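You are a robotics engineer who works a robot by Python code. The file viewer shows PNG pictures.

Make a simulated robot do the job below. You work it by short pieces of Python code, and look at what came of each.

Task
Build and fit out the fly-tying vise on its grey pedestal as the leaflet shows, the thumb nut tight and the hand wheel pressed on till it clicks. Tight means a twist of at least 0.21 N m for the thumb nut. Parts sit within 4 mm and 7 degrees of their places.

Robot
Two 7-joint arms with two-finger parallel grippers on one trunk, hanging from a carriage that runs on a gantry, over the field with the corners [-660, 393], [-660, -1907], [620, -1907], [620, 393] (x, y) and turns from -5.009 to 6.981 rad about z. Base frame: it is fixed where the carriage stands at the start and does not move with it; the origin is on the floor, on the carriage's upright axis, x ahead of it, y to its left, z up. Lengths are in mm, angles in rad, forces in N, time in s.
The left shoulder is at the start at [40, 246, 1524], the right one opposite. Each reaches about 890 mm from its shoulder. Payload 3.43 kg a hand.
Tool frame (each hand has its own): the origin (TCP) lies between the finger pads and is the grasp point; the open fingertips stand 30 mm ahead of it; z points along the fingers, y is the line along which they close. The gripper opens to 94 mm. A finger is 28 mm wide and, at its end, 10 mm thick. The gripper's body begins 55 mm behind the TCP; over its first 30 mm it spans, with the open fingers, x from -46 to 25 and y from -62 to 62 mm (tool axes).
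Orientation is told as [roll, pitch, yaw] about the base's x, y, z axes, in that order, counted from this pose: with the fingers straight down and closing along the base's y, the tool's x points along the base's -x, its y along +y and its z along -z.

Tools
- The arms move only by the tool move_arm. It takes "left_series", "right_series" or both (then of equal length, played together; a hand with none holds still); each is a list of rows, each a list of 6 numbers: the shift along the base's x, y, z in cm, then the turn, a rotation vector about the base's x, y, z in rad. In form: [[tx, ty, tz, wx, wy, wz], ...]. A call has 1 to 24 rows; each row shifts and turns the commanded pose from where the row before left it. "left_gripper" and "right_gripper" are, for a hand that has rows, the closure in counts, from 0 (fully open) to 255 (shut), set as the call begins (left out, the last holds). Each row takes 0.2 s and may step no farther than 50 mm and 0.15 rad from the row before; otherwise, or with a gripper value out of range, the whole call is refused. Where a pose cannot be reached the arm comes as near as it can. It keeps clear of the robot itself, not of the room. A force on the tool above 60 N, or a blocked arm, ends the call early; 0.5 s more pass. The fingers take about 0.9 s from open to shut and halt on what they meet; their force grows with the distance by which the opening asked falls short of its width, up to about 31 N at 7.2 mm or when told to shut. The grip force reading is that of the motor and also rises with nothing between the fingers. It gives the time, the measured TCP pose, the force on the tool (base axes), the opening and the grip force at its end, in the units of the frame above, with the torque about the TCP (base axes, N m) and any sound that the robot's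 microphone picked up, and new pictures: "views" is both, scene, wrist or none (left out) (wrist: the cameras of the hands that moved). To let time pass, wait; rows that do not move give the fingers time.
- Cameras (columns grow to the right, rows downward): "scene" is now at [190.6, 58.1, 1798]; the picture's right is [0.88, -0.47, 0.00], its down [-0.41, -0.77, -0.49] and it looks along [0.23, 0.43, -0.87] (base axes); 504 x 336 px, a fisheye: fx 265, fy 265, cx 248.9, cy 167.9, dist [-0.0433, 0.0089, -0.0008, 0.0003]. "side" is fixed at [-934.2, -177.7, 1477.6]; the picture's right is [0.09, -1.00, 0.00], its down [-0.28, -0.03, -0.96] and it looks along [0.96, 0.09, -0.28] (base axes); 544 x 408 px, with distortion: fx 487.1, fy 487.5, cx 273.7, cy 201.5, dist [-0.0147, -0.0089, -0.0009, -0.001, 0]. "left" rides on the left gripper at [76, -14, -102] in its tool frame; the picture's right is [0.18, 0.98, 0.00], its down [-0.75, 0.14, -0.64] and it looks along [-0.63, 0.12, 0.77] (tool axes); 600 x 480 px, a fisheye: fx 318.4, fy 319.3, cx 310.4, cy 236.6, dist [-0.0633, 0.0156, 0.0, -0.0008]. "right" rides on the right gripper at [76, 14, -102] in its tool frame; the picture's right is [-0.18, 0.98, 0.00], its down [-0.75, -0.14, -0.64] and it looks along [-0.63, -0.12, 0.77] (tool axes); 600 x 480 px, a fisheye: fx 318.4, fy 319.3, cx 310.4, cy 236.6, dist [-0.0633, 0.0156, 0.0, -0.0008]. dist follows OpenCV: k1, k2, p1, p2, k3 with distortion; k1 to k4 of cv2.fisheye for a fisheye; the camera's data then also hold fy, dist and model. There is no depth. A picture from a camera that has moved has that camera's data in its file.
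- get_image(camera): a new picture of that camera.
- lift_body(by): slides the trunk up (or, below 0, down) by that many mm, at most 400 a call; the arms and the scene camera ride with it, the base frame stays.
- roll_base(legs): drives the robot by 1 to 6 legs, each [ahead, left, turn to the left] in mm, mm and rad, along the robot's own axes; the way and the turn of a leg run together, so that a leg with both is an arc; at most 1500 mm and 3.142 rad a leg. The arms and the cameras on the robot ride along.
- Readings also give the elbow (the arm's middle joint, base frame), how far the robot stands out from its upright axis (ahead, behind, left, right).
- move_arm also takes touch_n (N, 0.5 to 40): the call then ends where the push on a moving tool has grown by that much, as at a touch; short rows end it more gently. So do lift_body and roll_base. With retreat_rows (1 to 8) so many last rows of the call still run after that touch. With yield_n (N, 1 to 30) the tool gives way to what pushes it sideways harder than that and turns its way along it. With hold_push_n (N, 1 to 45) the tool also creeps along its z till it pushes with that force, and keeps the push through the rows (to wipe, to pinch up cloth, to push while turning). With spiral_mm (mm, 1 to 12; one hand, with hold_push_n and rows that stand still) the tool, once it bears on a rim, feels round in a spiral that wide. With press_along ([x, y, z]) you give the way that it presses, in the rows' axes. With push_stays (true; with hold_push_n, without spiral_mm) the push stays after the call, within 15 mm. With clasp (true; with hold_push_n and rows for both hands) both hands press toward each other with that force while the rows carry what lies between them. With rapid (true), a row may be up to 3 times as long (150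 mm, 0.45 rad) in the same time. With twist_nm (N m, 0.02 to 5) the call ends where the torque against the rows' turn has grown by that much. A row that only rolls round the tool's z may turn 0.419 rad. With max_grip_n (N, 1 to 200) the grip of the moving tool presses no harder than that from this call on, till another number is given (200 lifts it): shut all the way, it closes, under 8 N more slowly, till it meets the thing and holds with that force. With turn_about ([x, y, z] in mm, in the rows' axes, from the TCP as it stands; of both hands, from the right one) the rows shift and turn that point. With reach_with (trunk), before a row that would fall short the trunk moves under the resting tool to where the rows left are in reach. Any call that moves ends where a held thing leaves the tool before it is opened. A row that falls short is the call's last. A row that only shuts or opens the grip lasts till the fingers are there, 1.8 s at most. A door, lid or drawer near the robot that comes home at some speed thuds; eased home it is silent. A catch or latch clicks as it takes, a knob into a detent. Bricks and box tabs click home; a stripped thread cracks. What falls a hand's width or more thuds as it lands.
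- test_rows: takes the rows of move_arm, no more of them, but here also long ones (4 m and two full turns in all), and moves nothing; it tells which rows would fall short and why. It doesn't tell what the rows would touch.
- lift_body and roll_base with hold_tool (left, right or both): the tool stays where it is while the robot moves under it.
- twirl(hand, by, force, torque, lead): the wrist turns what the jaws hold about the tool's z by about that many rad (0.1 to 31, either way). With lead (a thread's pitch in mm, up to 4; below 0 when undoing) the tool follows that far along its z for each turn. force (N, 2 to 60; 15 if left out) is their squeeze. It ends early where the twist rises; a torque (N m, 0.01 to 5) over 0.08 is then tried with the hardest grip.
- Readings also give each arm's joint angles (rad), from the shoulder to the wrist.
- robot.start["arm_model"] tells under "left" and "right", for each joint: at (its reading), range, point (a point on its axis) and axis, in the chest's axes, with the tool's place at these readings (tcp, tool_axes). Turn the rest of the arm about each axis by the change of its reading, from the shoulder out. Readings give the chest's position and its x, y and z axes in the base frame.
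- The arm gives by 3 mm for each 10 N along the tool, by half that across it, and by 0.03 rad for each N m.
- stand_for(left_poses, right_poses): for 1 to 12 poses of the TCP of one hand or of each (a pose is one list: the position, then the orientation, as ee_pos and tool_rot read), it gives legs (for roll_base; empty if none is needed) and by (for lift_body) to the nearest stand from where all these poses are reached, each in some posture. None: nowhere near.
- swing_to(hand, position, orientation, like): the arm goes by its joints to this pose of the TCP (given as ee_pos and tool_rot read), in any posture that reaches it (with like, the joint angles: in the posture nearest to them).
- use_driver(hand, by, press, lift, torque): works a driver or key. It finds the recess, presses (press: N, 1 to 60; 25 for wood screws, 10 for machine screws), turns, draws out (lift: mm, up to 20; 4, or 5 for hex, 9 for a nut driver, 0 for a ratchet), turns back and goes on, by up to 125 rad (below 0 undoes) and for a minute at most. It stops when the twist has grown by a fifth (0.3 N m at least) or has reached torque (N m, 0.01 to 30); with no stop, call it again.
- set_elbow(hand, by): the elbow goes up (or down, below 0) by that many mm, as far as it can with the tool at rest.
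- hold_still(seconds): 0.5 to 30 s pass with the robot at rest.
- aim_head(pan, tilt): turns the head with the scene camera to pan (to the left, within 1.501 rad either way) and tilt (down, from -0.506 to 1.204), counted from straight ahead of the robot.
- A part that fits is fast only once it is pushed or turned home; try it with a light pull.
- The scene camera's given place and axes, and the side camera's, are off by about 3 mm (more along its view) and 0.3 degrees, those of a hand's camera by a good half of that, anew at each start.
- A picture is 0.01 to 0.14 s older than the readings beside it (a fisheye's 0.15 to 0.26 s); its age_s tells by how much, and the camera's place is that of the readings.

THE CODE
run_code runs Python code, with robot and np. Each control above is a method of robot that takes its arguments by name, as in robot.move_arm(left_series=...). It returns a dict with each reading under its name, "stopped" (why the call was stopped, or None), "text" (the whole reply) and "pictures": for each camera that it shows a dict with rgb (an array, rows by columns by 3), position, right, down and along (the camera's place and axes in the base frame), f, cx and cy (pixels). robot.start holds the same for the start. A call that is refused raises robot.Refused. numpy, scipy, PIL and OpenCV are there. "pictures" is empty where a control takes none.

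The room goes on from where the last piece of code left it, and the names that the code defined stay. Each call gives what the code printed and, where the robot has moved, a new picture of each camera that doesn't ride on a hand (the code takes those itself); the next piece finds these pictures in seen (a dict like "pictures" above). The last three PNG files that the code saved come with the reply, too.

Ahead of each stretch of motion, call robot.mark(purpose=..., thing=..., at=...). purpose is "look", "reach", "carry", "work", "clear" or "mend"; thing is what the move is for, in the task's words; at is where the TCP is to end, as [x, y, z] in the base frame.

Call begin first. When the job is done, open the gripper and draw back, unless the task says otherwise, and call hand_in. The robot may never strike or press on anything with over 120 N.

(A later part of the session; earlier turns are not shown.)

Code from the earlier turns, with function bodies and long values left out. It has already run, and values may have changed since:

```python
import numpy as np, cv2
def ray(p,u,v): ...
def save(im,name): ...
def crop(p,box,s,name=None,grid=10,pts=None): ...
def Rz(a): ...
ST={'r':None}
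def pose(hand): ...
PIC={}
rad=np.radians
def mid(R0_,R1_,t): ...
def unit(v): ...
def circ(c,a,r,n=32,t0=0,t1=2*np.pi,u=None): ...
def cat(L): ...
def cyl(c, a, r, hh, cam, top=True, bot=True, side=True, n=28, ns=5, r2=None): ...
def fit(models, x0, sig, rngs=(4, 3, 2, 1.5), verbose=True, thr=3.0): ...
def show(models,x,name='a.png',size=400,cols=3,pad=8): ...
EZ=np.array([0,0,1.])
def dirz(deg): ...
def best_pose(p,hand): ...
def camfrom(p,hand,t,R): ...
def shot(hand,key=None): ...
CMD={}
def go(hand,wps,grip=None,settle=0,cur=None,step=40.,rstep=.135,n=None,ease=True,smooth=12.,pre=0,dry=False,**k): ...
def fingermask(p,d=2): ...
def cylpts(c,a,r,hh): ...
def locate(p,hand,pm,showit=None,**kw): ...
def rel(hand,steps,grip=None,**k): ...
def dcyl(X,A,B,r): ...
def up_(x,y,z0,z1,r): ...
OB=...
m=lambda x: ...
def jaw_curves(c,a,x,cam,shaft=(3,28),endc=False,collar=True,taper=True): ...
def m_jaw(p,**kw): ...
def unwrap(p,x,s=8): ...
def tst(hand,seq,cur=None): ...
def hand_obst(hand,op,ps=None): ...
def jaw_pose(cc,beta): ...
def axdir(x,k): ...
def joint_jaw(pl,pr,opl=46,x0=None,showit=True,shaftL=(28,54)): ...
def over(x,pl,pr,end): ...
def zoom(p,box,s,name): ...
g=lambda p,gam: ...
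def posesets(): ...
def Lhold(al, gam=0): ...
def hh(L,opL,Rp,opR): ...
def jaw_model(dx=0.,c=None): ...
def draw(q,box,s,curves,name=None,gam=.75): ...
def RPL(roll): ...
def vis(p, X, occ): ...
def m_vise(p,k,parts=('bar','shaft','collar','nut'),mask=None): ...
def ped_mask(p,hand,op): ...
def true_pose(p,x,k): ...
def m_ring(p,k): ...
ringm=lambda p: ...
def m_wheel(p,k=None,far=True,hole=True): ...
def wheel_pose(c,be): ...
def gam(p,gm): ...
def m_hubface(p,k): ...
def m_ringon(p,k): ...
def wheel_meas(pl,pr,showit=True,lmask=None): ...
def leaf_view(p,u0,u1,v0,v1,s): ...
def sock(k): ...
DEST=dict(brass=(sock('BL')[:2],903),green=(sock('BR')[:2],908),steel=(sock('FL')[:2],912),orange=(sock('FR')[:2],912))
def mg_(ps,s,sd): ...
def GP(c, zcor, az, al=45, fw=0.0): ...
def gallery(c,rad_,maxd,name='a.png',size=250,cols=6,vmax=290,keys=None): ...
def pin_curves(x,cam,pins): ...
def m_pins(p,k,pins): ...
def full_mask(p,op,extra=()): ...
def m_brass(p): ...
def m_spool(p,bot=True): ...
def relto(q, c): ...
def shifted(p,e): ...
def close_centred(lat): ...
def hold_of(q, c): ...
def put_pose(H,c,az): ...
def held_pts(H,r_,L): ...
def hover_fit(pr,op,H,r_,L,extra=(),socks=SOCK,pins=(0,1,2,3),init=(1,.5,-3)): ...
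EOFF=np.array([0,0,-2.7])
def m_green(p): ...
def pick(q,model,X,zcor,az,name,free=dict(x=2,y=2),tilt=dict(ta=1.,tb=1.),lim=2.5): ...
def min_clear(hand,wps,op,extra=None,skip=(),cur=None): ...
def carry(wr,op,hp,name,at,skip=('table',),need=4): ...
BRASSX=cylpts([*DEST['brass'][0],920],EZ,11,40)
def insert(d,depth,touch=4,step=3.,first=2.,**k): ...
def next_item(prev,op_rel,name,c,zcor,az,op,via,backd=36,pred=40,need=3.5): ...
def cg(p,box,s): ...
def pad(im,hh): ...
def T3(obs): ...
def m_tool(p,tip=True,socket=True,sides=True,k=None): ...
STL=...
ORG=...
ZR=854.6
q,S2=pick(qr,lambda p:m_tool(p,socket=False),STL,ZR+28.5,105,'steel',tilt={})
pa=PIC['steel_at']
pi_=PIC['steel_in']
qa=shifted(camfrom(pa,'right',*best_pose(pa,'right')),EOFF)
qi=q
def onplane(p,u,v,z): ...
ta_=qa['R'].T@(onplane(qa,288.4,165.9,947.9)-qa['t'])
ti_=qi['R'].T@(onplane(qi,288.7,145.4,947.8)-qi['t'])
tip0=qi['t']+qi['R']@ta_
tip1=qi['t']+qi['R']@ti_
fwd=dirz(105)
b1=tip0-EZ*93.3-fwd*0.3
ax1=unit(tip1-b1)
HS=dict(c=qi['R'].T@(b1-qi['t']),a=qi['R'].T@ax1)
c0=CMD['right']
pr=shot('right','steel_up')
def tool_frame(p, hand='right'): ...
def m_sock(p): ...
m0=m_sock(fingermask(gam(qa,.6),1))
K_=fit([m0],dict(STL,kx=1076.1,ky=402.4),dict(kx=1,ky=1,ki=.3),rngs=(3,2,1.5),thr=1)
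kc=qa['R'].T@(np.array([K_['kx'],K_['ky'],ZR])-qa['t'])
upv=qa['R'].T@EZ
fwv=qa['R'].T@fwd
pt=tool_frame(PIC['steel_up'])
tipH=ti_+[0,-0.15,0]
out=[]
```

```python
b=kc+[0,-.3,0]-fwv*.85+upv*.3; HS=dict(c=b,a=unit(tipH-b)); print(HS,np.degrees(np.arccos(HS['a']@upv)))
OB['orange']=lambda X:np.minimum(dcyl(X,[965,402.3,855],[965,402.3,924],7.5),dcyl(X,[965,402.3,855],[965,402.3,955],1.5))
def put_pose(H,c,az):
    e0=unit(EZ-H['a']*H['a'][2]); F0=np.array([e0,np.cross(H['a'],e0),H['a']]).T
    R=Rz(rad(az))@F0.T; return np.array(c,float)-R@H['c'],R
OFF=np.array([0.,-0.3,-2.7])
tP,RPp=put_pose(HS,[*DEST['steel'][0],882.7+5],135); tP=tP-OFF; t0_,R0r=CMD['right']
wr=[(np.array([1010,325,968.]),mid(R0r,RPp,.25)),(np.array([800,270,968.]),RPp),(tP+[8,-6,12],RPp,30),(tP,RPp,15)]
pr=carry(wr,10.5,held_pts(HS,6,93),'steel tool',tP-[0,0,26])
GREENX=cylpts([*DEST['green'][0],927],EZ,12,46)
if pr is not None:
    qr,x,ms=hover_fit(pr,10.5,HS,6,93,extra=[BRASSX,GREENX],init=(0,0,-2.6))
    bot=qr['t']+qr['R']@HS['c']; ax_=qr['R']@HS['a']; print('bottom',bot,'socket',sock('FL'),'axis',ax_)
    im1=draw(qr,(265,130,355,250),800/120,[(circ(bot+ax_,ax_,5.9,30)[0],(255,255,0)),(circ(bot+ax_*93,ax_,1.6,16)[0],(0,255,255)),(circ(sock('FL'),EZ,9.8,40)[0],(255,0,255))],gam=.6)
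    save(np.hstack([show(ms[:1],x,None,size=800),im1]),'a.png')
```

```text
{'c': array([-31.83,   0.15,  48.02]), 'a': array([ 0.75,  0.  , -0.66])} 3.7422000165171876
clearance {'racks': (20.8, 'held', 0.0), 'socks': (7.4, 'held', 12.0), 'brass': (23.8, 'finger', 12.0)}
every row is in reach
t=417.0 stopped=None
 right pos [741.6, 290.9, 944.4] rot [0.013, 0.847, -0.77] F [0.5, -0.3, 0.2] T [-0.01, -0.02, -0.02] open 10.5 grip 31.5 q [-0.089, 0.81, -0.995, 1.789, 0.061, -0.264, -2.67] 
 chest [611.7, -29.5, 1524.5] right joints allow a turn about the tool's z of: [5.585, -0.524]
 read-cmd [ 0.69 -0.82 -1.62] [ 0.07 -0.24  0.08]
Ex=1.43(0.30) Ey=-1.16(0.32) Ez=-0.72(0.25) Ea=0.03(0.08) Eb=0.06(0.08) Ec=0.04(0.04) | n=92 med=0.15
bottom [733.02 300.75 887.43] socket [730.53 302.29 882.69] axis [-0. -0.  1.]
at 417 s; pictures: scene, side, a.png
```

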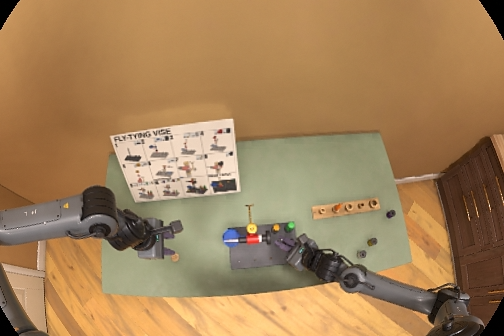

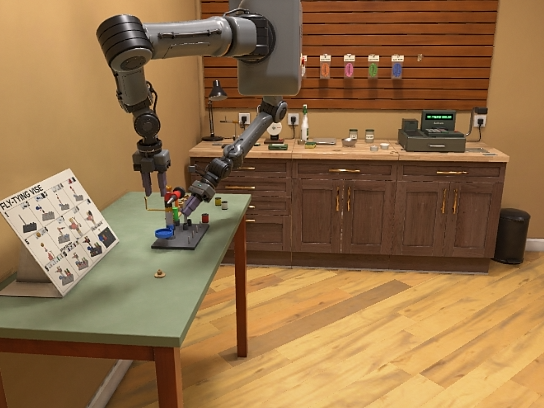

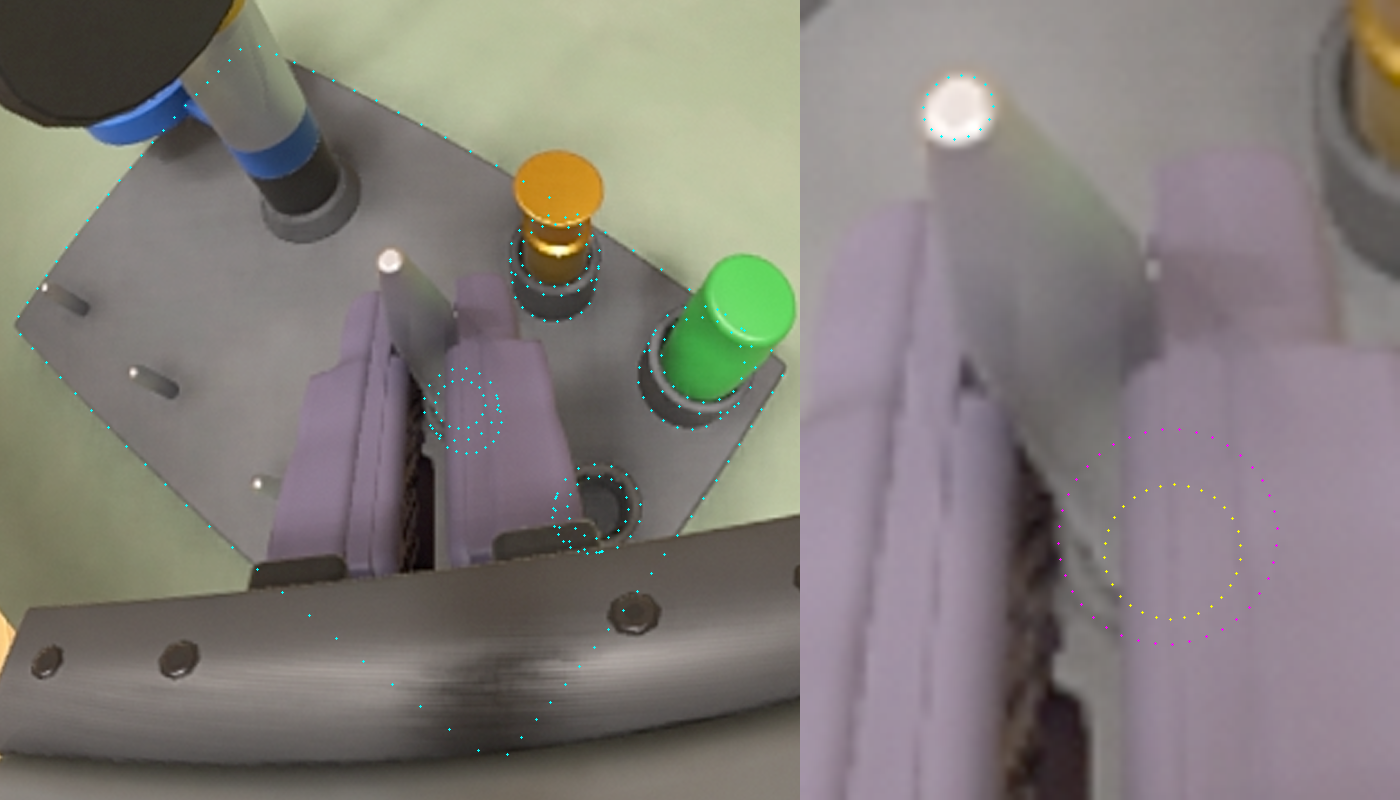

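```python
r=insert(sock('FL')-bot,bot[2]-861.5,first=1.0,touch=3,step=2.5)
pr=shot('right','steel_down'); zoom(g(pr,.7),(240,110,400,290),5,'a.png')
```

```text
t=418.4 stopped=stopped in row 4 (right hand): the force on the tool changed by as much as was asked; the commanded pose now lies on the row's line, as far along as the tool got
 right pos [739.4, 290.9, 940.3] rot [0.013, 0.847, -0.772] F [0.3, 0.1, -0.5] T [-0.03, -0.05, 0.0] open 10.5 grip 31.3 q [-0.084, 0.792, -0.998, 1.77, 0.061, -0.26, -2.676] 
 chest [611.7, -29.5, 1524.5] right joints allow a turn about the tool's z of: [5.411, -0.524] stopped in row 4 (right hand): the force on the tool changed by as much as was asked; the commanded pose now lies on the row's line, as far along as the tool got
went down 4.100000000000023 of 25.928035924243886
at 418 s; pictures: scene, side, a.png
```

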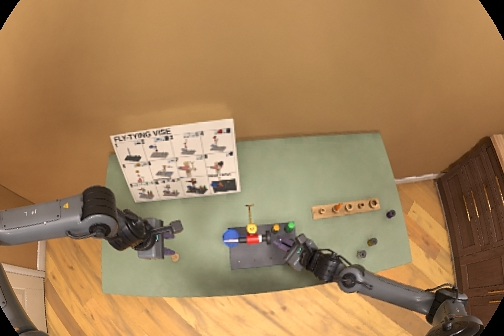

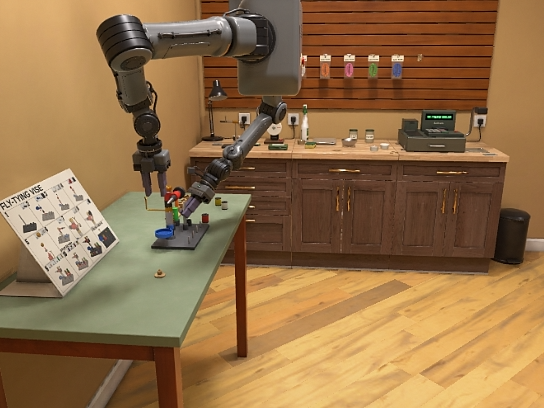

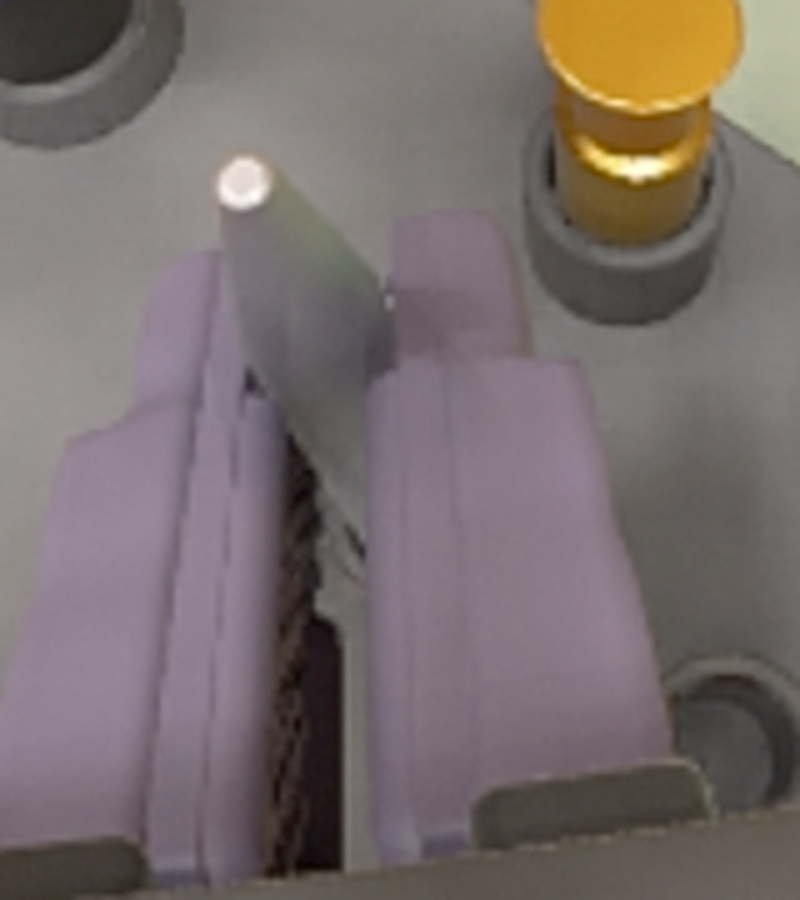

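```python
pr=shot('right','steel_rim')
qr,x,ms=hover_fit(pr,10.5,HS,6,93,extra=[BRASSX,GREENX],init=(1,-1,-1))
bot=qr['t']+qr['R']@HS['c']; ax_=qr['R']@HS['a']; dd=bot-sock('FL'); print('bottom',bot,'off',dd,'lat/fwd',dd@qr['R'][:,1],dd@dirz(135))
cv=[(cyl(bot+ax_*62,ax_,5.93,62,qr['position'],top=False,ns=25,n=40)[0],(255,255,0)),(circ(bot+ax_*93,ax_,1.6,16)[0],(0,255,255)),(circ(sock('FL'),EZ,9.8,40)[0],(255,0,255)),(circ(sock('FL'),EZ,6.6,40)[0],(255,0,255))]
save(np.hstack([draw(qr,(295,190,335,240),18,cv,gam=.8),draw(qr,(295,190,335,240),18,[],gam=.8)]),'a.png')
print(qr['R'].T@(onplane(qr,288.7,145.9,(bot+ax_*93)[2])-qr['t']),tipH)
zoom(pr,(275,135,305,160),20,'b.png')
```

```text
Ex=0.64(0.30) Ey=-0.34(0.32) Ez=-1.81(0.24) Ea=0.08(0.08) Eb=0.05(0.08) Ec=0.04(0.04) | n=95 med=0.19
bottom [729.73 302.01 882.88] off [-0.8  -0.28  0.19] lat/fwd -0.7631376173169205 0.3702465402846024
[ 37.88   0.72 -13.53] [ 38.     0.59 -13.44]
at 418 s; pictures: a.png, b.png
```

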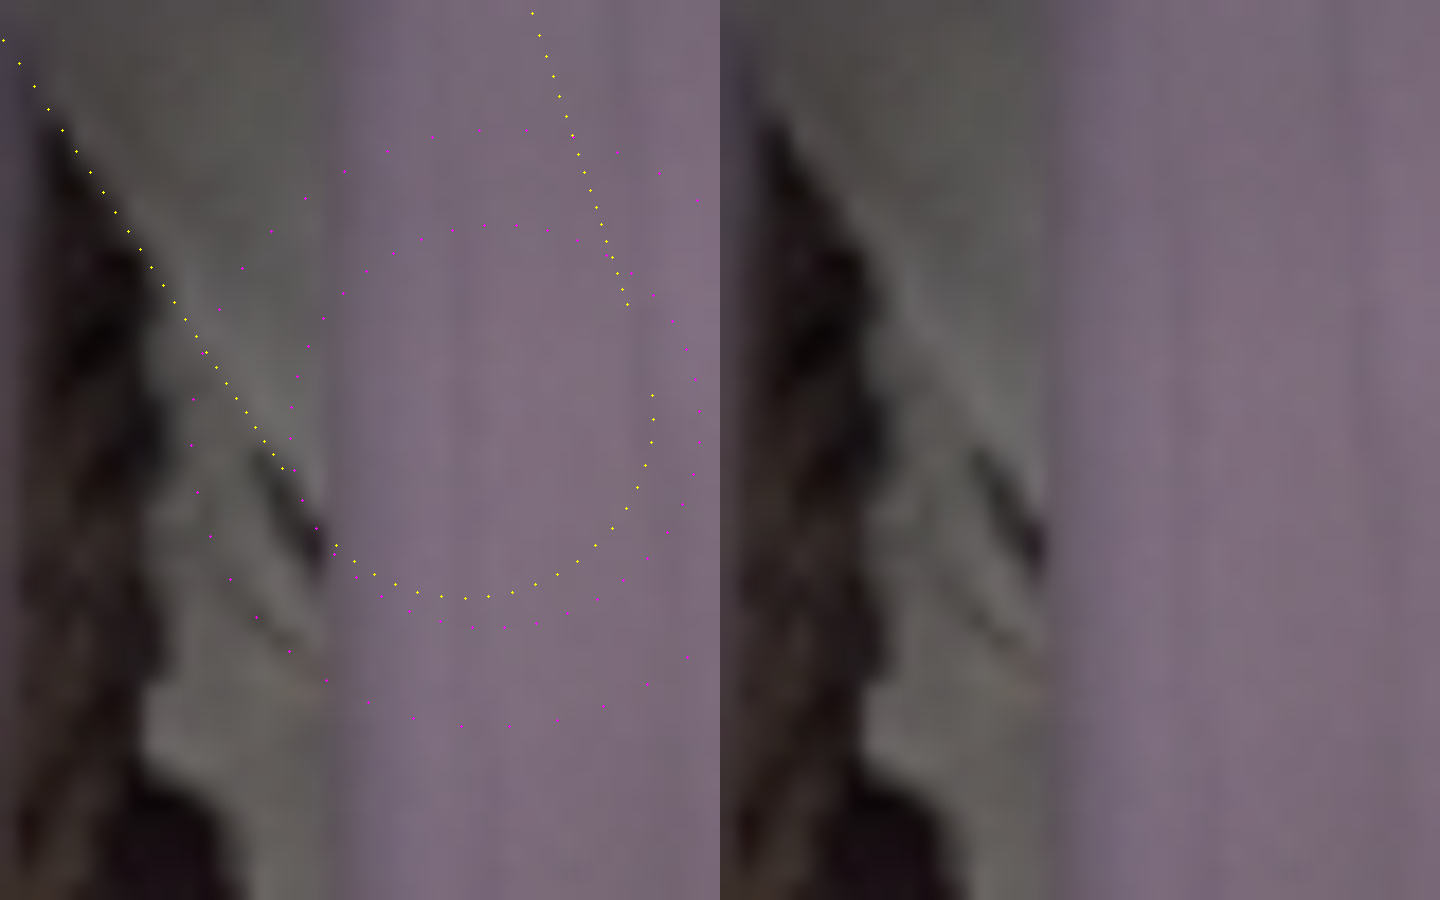

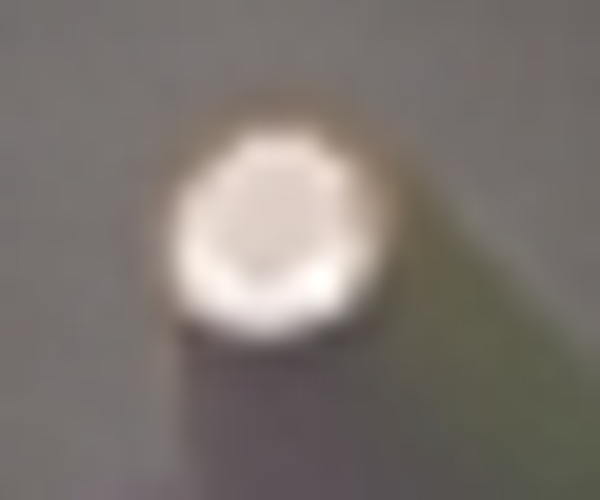

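```python
robot.mark(purpose='mend',thing='steel tool',at=[740.4,291,919])
z0=pose('right')[0][2]
r=rel('right',[(1.1,0.1,1.2),(0,0,-1.5)]+[(0,0,-2.5)]*9+[(0,0,-1.5)],touch_n=4); print('went down',z0-pose('right')[0][2])
pr=shot('right','steel_down'); zoom(g(pr,.7),(240,110,400,290),5,'a.png')
```

```text
t=421.4 stopped=stopped in row 12 (right hand): the force on the tool changed by as much as was asked; the commanded pose now lies on the row's line, as far along as the tool got
 right pos [740.3, 291.6, 918.9] rot [0.017, 0.842, -0.772] F [2.3, -0.4, -0.4] T [-0.01, -0.06, -0.04] open 10.5 grip 31.0 q [-0.073, 0.756, -1.011, 1.691, 0.068, -0.216, -2.688] 
 chest [611.9, -29.5, 1524.5] right joints allow a turn about the tool's z of: [5.236, -0.524] stopped in row 12 (right hand): the force on the tool changed by as much as was asked; the commanded pose now lies on the row's line, as far along as the tool got
went down 21.399999999999977
at 421 s; pictures: scene, side, a.png
```

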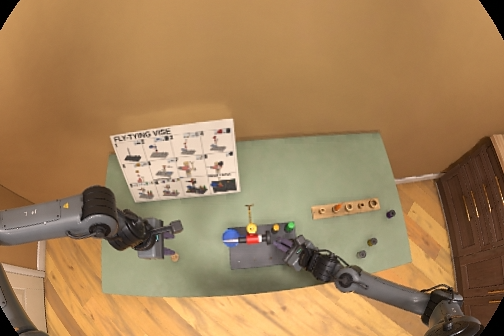

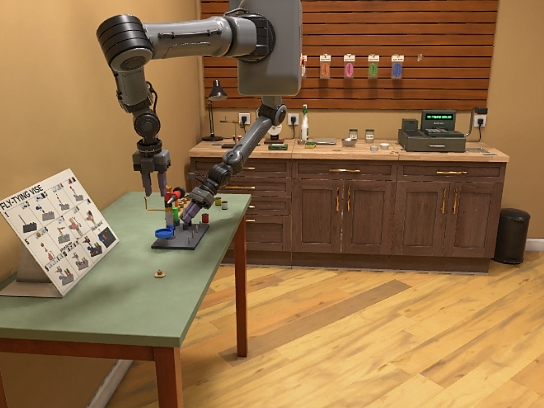

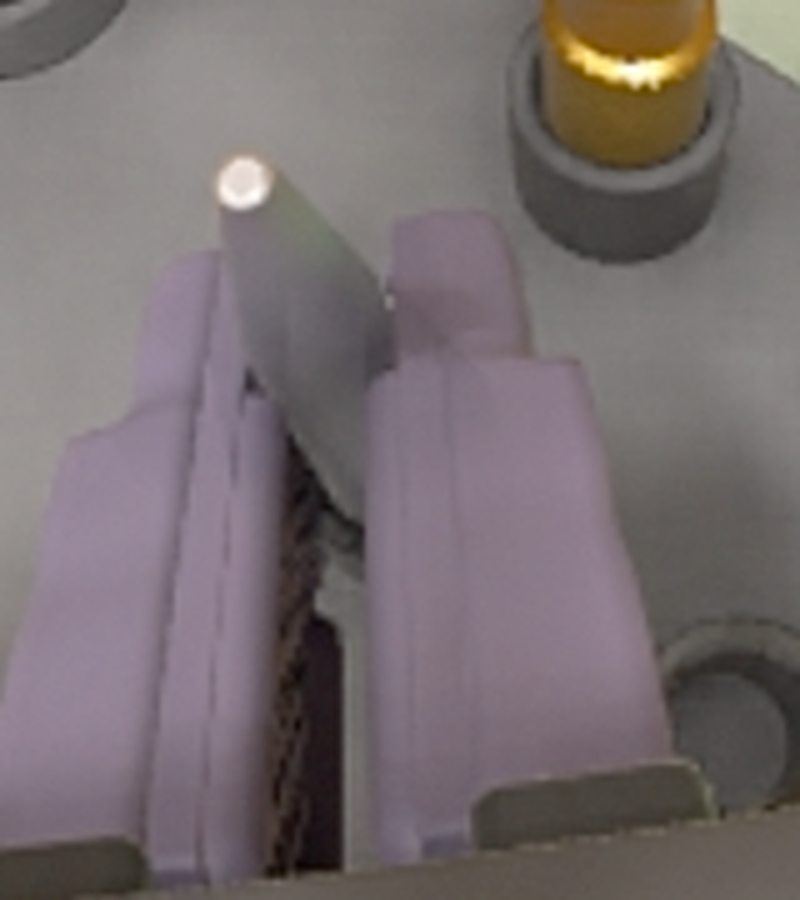

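```python
OB['steel']=up_(*DEST['steel'][0],861.5,956,6)
pb,pr=next_item('steel tool',26,'orange tool',(965.3,398.6),ZR+28,105,32,[((830,270,962),.4),((940,325,958),.9)])
if pr is not None:
    qr=locate(pr,'right',full_mask(shifted(pr,EOFF),32,[BRASSX,GREENX,cylpts([*DEST['steel'][0],956],EZ,7,74)]),boss=False,stem=None)
    def m_org(p,socket=True):
        def f(x):
            q_,X,T=m_tool(p,tip=False,socket=socket)(x); c=np.array([x['x'],x['y'],x['z0']]); a=unit([x['ta']/57.3,x['tb']/57.3,1]); u=unit((p['position']-c)*[1,1,0])
            return (q_,*cat([(X,T),circ(c+a*x['H'],a,x['rf'],8,1.4,2*np.pi-1.4,u=u),cyl(c+a*x['H'],a,x['rf'],26,p['position'],top=False,bot=False,ns=6)]))
        return f
    ORG.update(z0=ZR,hs=56.,H=98.,rf=1.1,ta=0,tb=0,x=965.4,y=402.1,ki=7.9,kr=12.7)
    ms=[m_org(fingermask(dict(qr),1))]; O1=fit(ms,ORG,dict(x=1.5,y=1.5,kx=1,ky=1,kr=.3,ki=.3,r=.2,H=1.5,rf=.2),rngs=(4,3,2,1.5),thr=1.5); show(ms,O1,'a.png',size=700)
```

```text
clearance {'socks': (6.3, 'finger', 0.0), 'brass': (13.3, 'finger', 0.0), 'steel': (6.3, 'finger', 1.3)}
clearance {'steel': (12.0, 'finger', 0.0), 'orange': (4.6, 'finger', 7.7), 'racks': (7.5, 'finger', 9.0)}
every row is in reach
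t=423.1 stopped=None
 right pos [757.5, 272.8, 944.5] rot [0.009, 0.848, -0.777] F [0.3, -0.1, 0.0] T [0.0, 0.0, -0.02] open 26.0 grip 0.2 q [-0.127, 0.855, -1.0, 1.81, 0.096, -0.229, -2.67] 
 chest [611.6, -29.5, 1524.5] right joints allow a turn about the tool's z of: [6.109, -0.349]
 read-cmd [-1.61  0.37  1.63] [0.02 0.46 0.06]
t=425.2 stopped=None
 right pos [974.5, 360.7, 945.4] rot [-0.012, 0.792, -1.317] F [-0.2, 0.5, 1.2] T [0.01, 0.01, -0.02] open 32.3 grip 0.1 q [-0.157, 1.04, -0.785, 1.656, 0.136, -0.223, -2.18] 
 chest [611.6, -29.6, 1524.5] right joints allow a turn about the tool's z of: [6.283, -0.873]
 read-cmd [-1.05  0.05  0.7 ] [0.24 0.56 0.03]
Ex=1.53(0.28) Ey=0.73(0.29) Ez=0.80(0.38) Ea=-0.03(0.06) Eb=0.07(0.05) Ec=0.16(0.05) | n=131 med=0.24
x=965.67(0.32) y=401.29(0.58) r=7.40(0.10) H=97.78(1.23) rf=0.89(0.05) kx=964.98(0.11) ky=402.09(0.15) kr=13.22(0.11) ki=8.42(0.16) | n=79 med=0.20
at 425 s; pictures: scene, side, r.png, b.png, a.png
```

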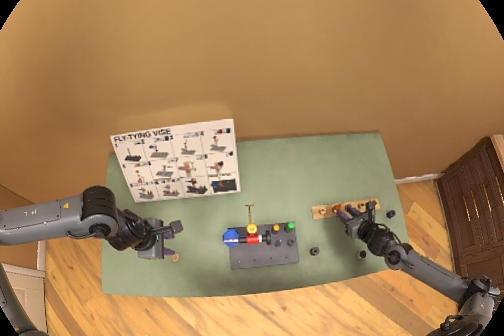

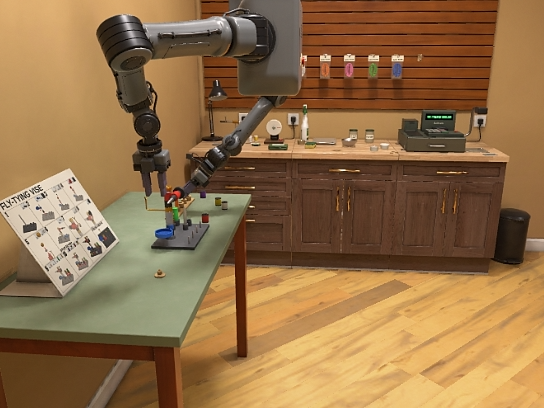

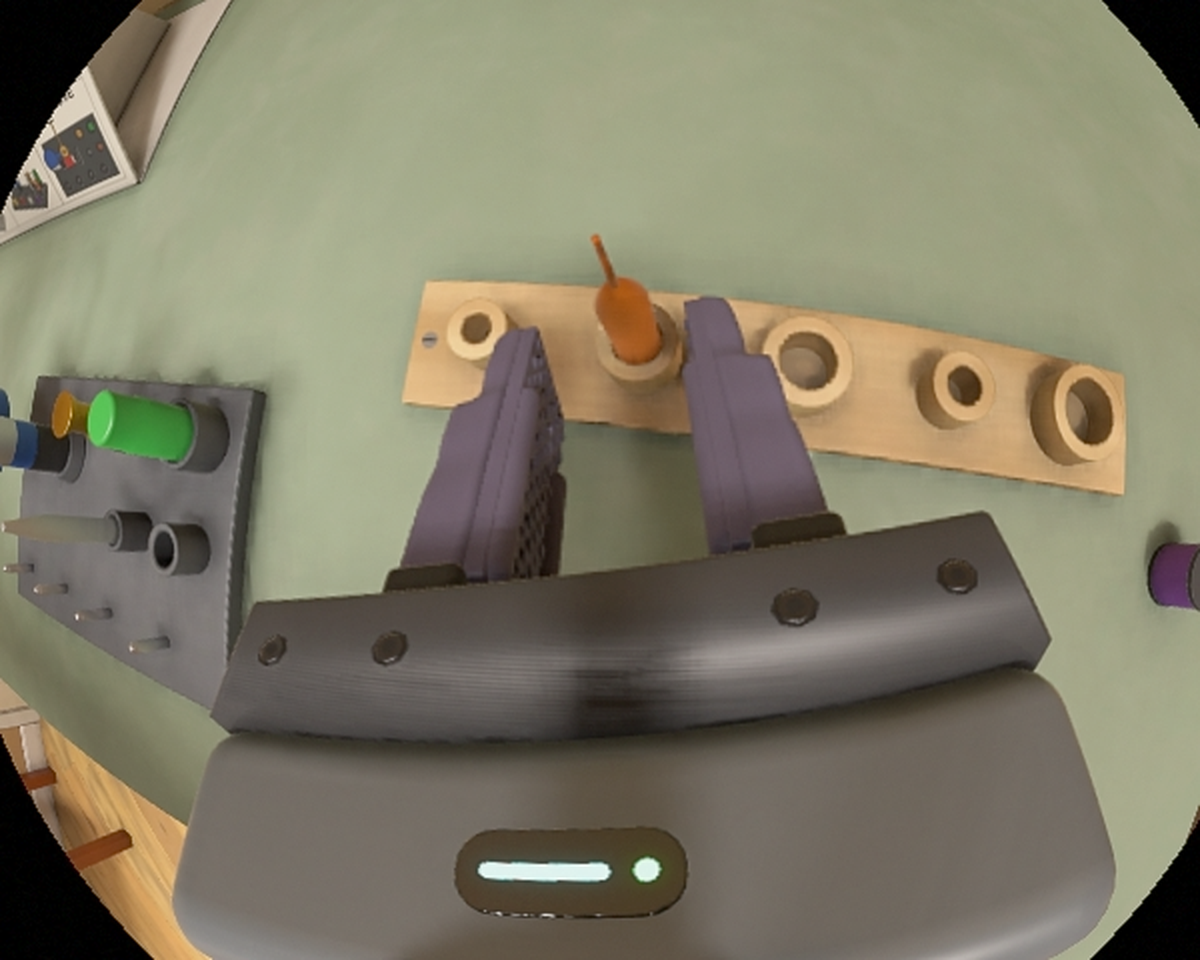

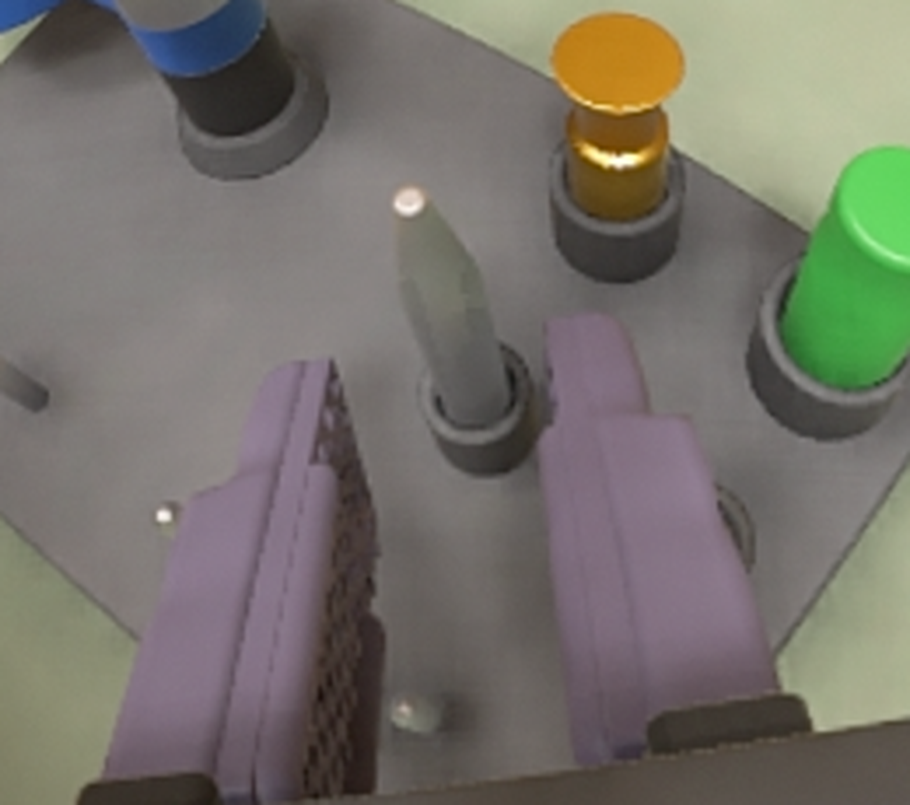

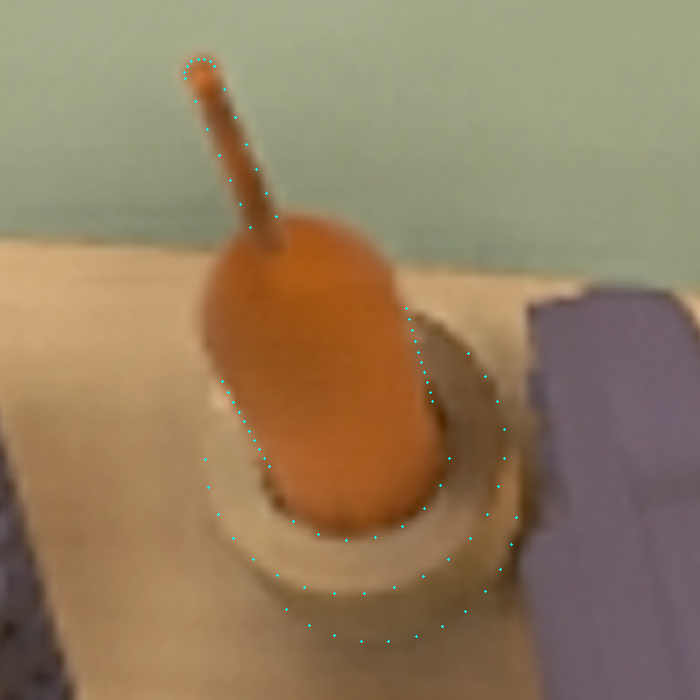

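```python
def pick(q,model,X,zcor,az,name,free=dict(x=2,y=2),tilt=dict(ta=1.,tb=1.),lim=2.5,ahead=0.):
    tg,Rg=GP((X['x'],X['y']),zcor,az,fw=-ahead); d=tg-q['t']; e=q['t']-shot('right')['t']
    go('right',[(CMD['right'][0]+d,Rg,16)],settle=2)
    p=shot('right',name+'_at'); q=fingermask(shifted(p,e),1); m=model(q); X1=fit([m],X,free,rngs=(4,3,2,1.5),thr=2); lat,fw,zc=relto(q,(X1['x'],X1['y'])); print('before closing',lat,fw,zc)
    i1=show([m],X1,None,size=450)
    if abs(lat)>lim or abs(fw-ahead)>3.5:
        save(i1,'a.png'); return None,None
    close_centred(lat if abs(lat)>0.4 else 0.)
    p=shot('right',name+'_in'); q=fingermask(shifted(p,e),1); m=model(q); X2=fit([m],X1,{**free,**tilt},rngs=(4,3,2,1.5),thr=2); print('held',relto(q,(X2['x'],X2['y'])))
    save(np.hstack([i1,show([m],X2,None,size=450),cv2.resize(p['rgb'][100:300,210:410],(450,450),interpolation=cv2.INTER_CUBIC)]),'a.png')
    return q,X2
O1.update(x=965.5,y=401.5,H=98.0,r=7.35)
q,O2=pick(qr,lambda p:m_org(p,socket=False),O1,ZR+28,105,'orange',ahead=3.)
```

```text
t=426.5 stopped=None
 right pos [967.8, 387.0, 913.2] rot [-0.012, 0.792, -1.317] F [-0.5, 0.4, 0.4] T [-0.01, -0.01, -0.01] open 32.3 grip 0.1 q [-0.059, 0.918, -0.812, 1.494, 0.089, -0.18, -2.224] 
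 chest [611.8, -29.5, 1524.5] right joints allow a turn about the tool's z of: [5.76, -1.047]
 read-cmd [-1.36 -0.1   0.74] [0.24 0.56 0.03]
x=965.61(0.74) y=402.16(0.97) | n=12 med=0.34
before closing 0.67 2.93 882.5
t=428.3 stopped=None
 right pos [969.7, 388.4, 913.0] rot [-0.007, 0.791, -1.315] F [2.2, 1.2, 0.1] T [0.05, -0.08, 0.01] open 13.4 grip 31.0 q [-0.061, 0.918, -0.812, 1.492, 0.091, -0.18, -2.224] 
 chest [611.9, -29.4, 1524.5] right joints allow a turn about the tool's z of: [5.76, -1.047]
x=966.09(0.73) y=402.76(0.61) ta=-0.50(0.47) tb=-0.27(0.39) | n=32 med=0.52
held (-0.1, 3.26, 882.6)
at 428 s; pictures: scene, side, a.png
```

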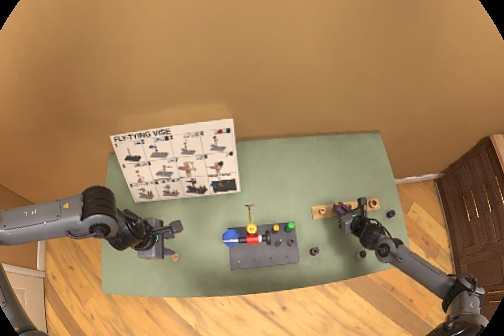

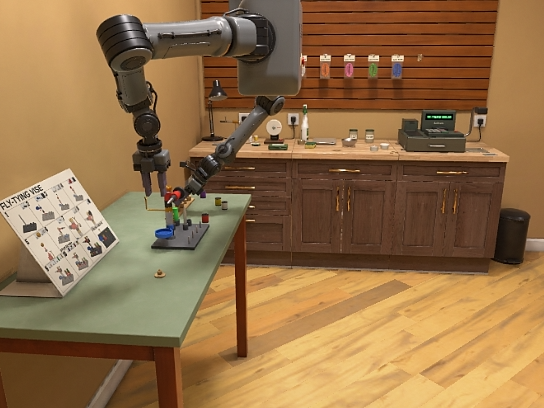

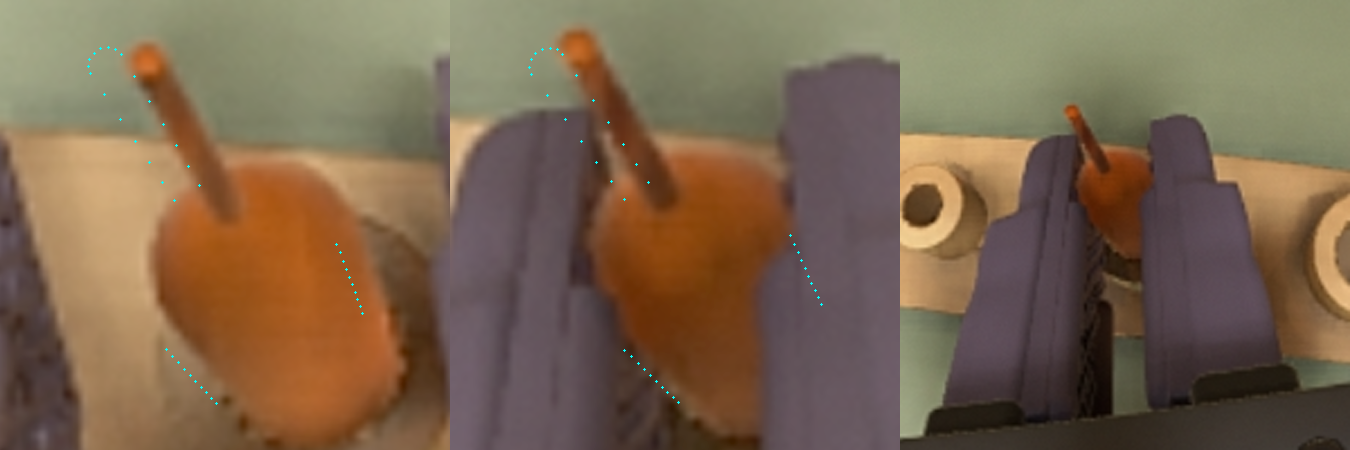

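```python
pa=PIC['orange_at']; pi_=PIC['orange_in']
save(np.hstack([crop(g(pa,.7),(275,130,345,235),8,grid=10),crop(g(pi_,.7),(275,130,345,235),8,grid=10)]),'a.png')
```

```text
at 428 s; pictures: a.png
```

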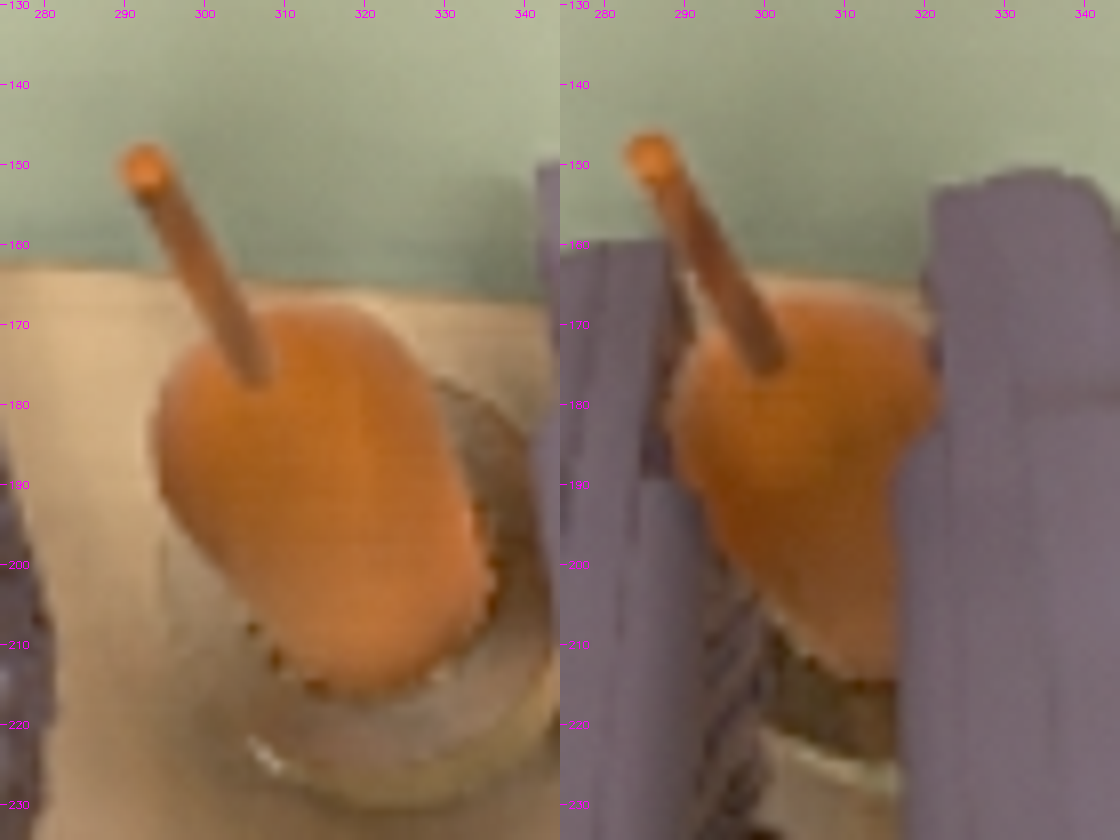

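```python
def m_org2(p,mouth=True,bottom=False):
    def f(x):
        cam=p['position']; c=np.array([x['x'],x['y'],x['z0']]); a=unit([x['ta']/57.3,x['tb']/57.3,1]); u=unit((cam-c)*[1,1,0])
        L=[circ(c+a*x['H'],a,x['rf'],8,1.4,2*np.pi-1.4,u=u),cyl(c+a*x['H'],a,x['rf'],20,cam,top=False,bot=False,ns=6),
           circ(c+a*x['hs'],a,x['r'],20,1.6,2*np.pi-1.6,u=u),cyl(c+a*x['hs'],a,x['r'],x['hs']-(0 if bottom else 20),cam,top=False,bot=mouth,ns=10,n=24)]
        return (p,*cat(L))
    return f
e_=q['t']-best_pose(pi_,'right')[0]; qa=shifted(camfrom(pa,'right',*best_pose(pa,'right')),e_); qa.pop('lin',None)
t_=onplane(qa,292.6,150.7,ZR+98); m0=m_org2(fingermask(qa,1))
O3=fit([m0],dict(O1,x=t_[0],y=t_[1],hs=58.,rf=.9),dict(x=1,y=1,hs=2,H=1.5,r=.15,rf=.1),rngs=(3,2,1.5),thr=1.5); print(relto(qa,(O3['x'],O3['y'])))
t_=onplane(q,285.8,149.2,ZR+O3['H']); m1=m_org2(q)
O4=fit([m1],dict(O3,x=t_[0],y=t_[1]),dict(x=1,y=1,ta=.7,tb=.7),rngs=(3,2,1.5),thr=1.5); print(relto(q,(O4['x'],O4['y'])))
save(np.hstack([show([m0],O3,None,size=600),show([m1],O4,None,size=600)]),'a.png')
```

```text
x=967.66(0.13) y=402.32(0.18) hs=58.13(0.83) r=7.48(0.07) H=98.31(0.54) rf=0.87(0.04) | n=71 med=0.23
(2.69, 2.53, 882.5)
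x=965.50(0.19) y=403.29(0.16) ta=0.67(0.13) tb=0.01(0.11) | n=57 med=0.23
(-0.53, 3.93, 882.6)
at 428 s; pictures: a.png
```

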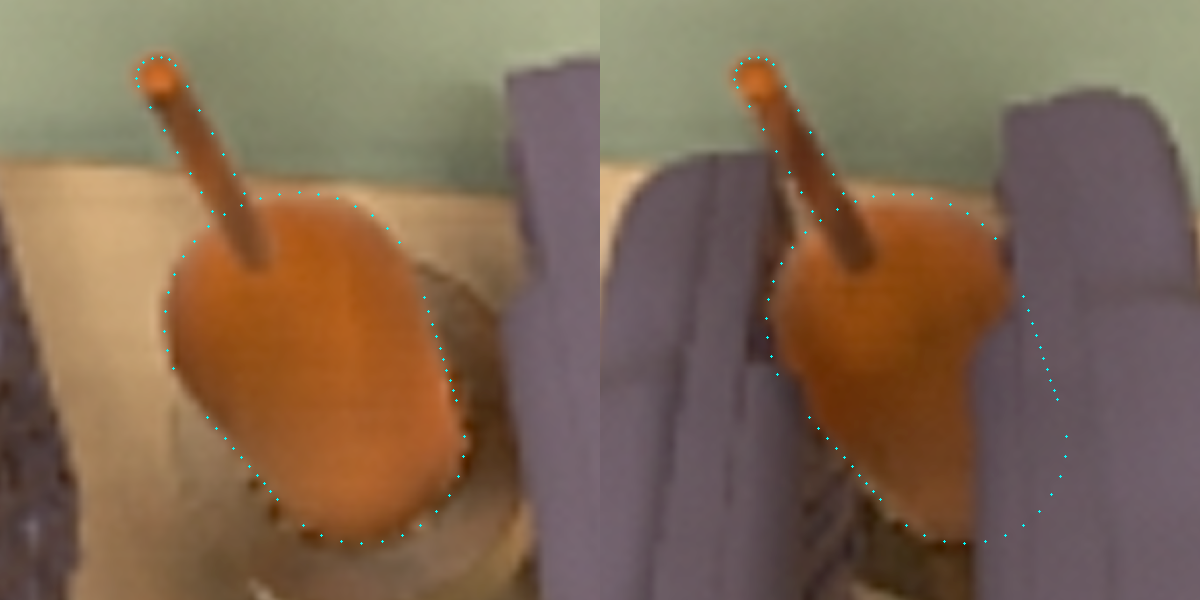

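```python
ao=unit([O4['ta']/57.3*.7,O4['tb']/57.3,1]); HO=dict(c=q['R'].T@(np.array([O4['x']+.15,O4['y'],ZR])-q['t']),a=q['R'].T@ao); print(HO); OB.pop('orange',None)
OFF=np.array([0.5,-0.8,-2.5])
tP,RPp=put_pose(HO,[*DEST['orange'][0],882.7+5],105); tP=tP-OFF; t0_,R0r=CMD['right']
wr=[(t0_+[0.7,0.2,6],R0r,6),(t0_+[0.9,0.2,34],R0r,14),(np.array([930,350,968.]),R0r),(np.array([810,285,968.]),RPp),(tP+[3,-1,12],RPp,30),(tP,RPp,15)]
STEELX=cylpts([*DEST['steel'][0],956],EZ,7,74)
pr=carry(wr,13.4,held_pts(HO,7.4,60),'orange tool',tP-[0,0,26],skip=('table','rack','racks'))
if pr is not None:
    qr,x,ms=hover_fit(pr,13.4,HO,7.4,98,extra=[BRASSX,GREENX,STEELX],init=(0.5,-.5,-2))
    bot=qr['t']+qr['R']@HO['c']; ax_=qr['R']@HO['a']; print('bottom',bot,'socket',sock('FR'),'axis',ax_)
    m1=m_org2(fingermask(dict(qr),1),bottom=True); O5=fit([m1],dict(O4,x=bot[0],y=bot[1],z0=bot[2],ta=ax_[0]*57.3,tb=ax_[1]*57.3),dict(x=.7,y=.7,ta=.5,tb=.5),rngs=(2,1.5),thr=1.5)
    save(np.hstack([show(ms[:1],x,None,size=800),show([m1],O5,None,size=800,pad=14)]),'a.png')
```

```text
{'c': array([-31.17,  -0.24,  52.47]), 'a': array([ 0.71,  0.  , -0.71])}
clearance {'socks': (7.2, 'held', 11.0), 'steel': (17.0, 'finger', 11.0), 'green': (23.0, 'finger', 11.0)}
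every row is in reach
t=430.9 stopped=None
 right pos [777.4, 286.7, 949.8] rot [-0.011, 0.789, -1.316] F [0.9, -0.4, 0.6] T [-0.01, 0.0, 0.02] open 13.4 grip 30.6 q [-0.239, 0.712, -0.963, 1.854, 0.496, -0.531, -2.616] 
 chest [611.7, -29.5, 1524.1] right joints allow a turn about the tool's z of: [4.189, -0.524]
 read-cmd [-1.85 -1.69  0.5 ] [-0.12  0.59 -0.11]
Ex=1.25(0.33) Ey=-0.61(0.33) Ez=-1.62(0.34) Ea=0.04(0.08) Eb=-0.02(0.08) Ec=0.18(0.05) | n=77 med=0.21
bottom [773.47 301.54 888.88] socket [775.7  302.27 882.69] axis [0.01 0.   1.  ]
x=773.41(0.17) y=301.88(0.13) ta=0.66(0.12) tb=-0.21(0.09) | n=54 med=0.23
at 431 s; pictures: scene, side, a.png
```

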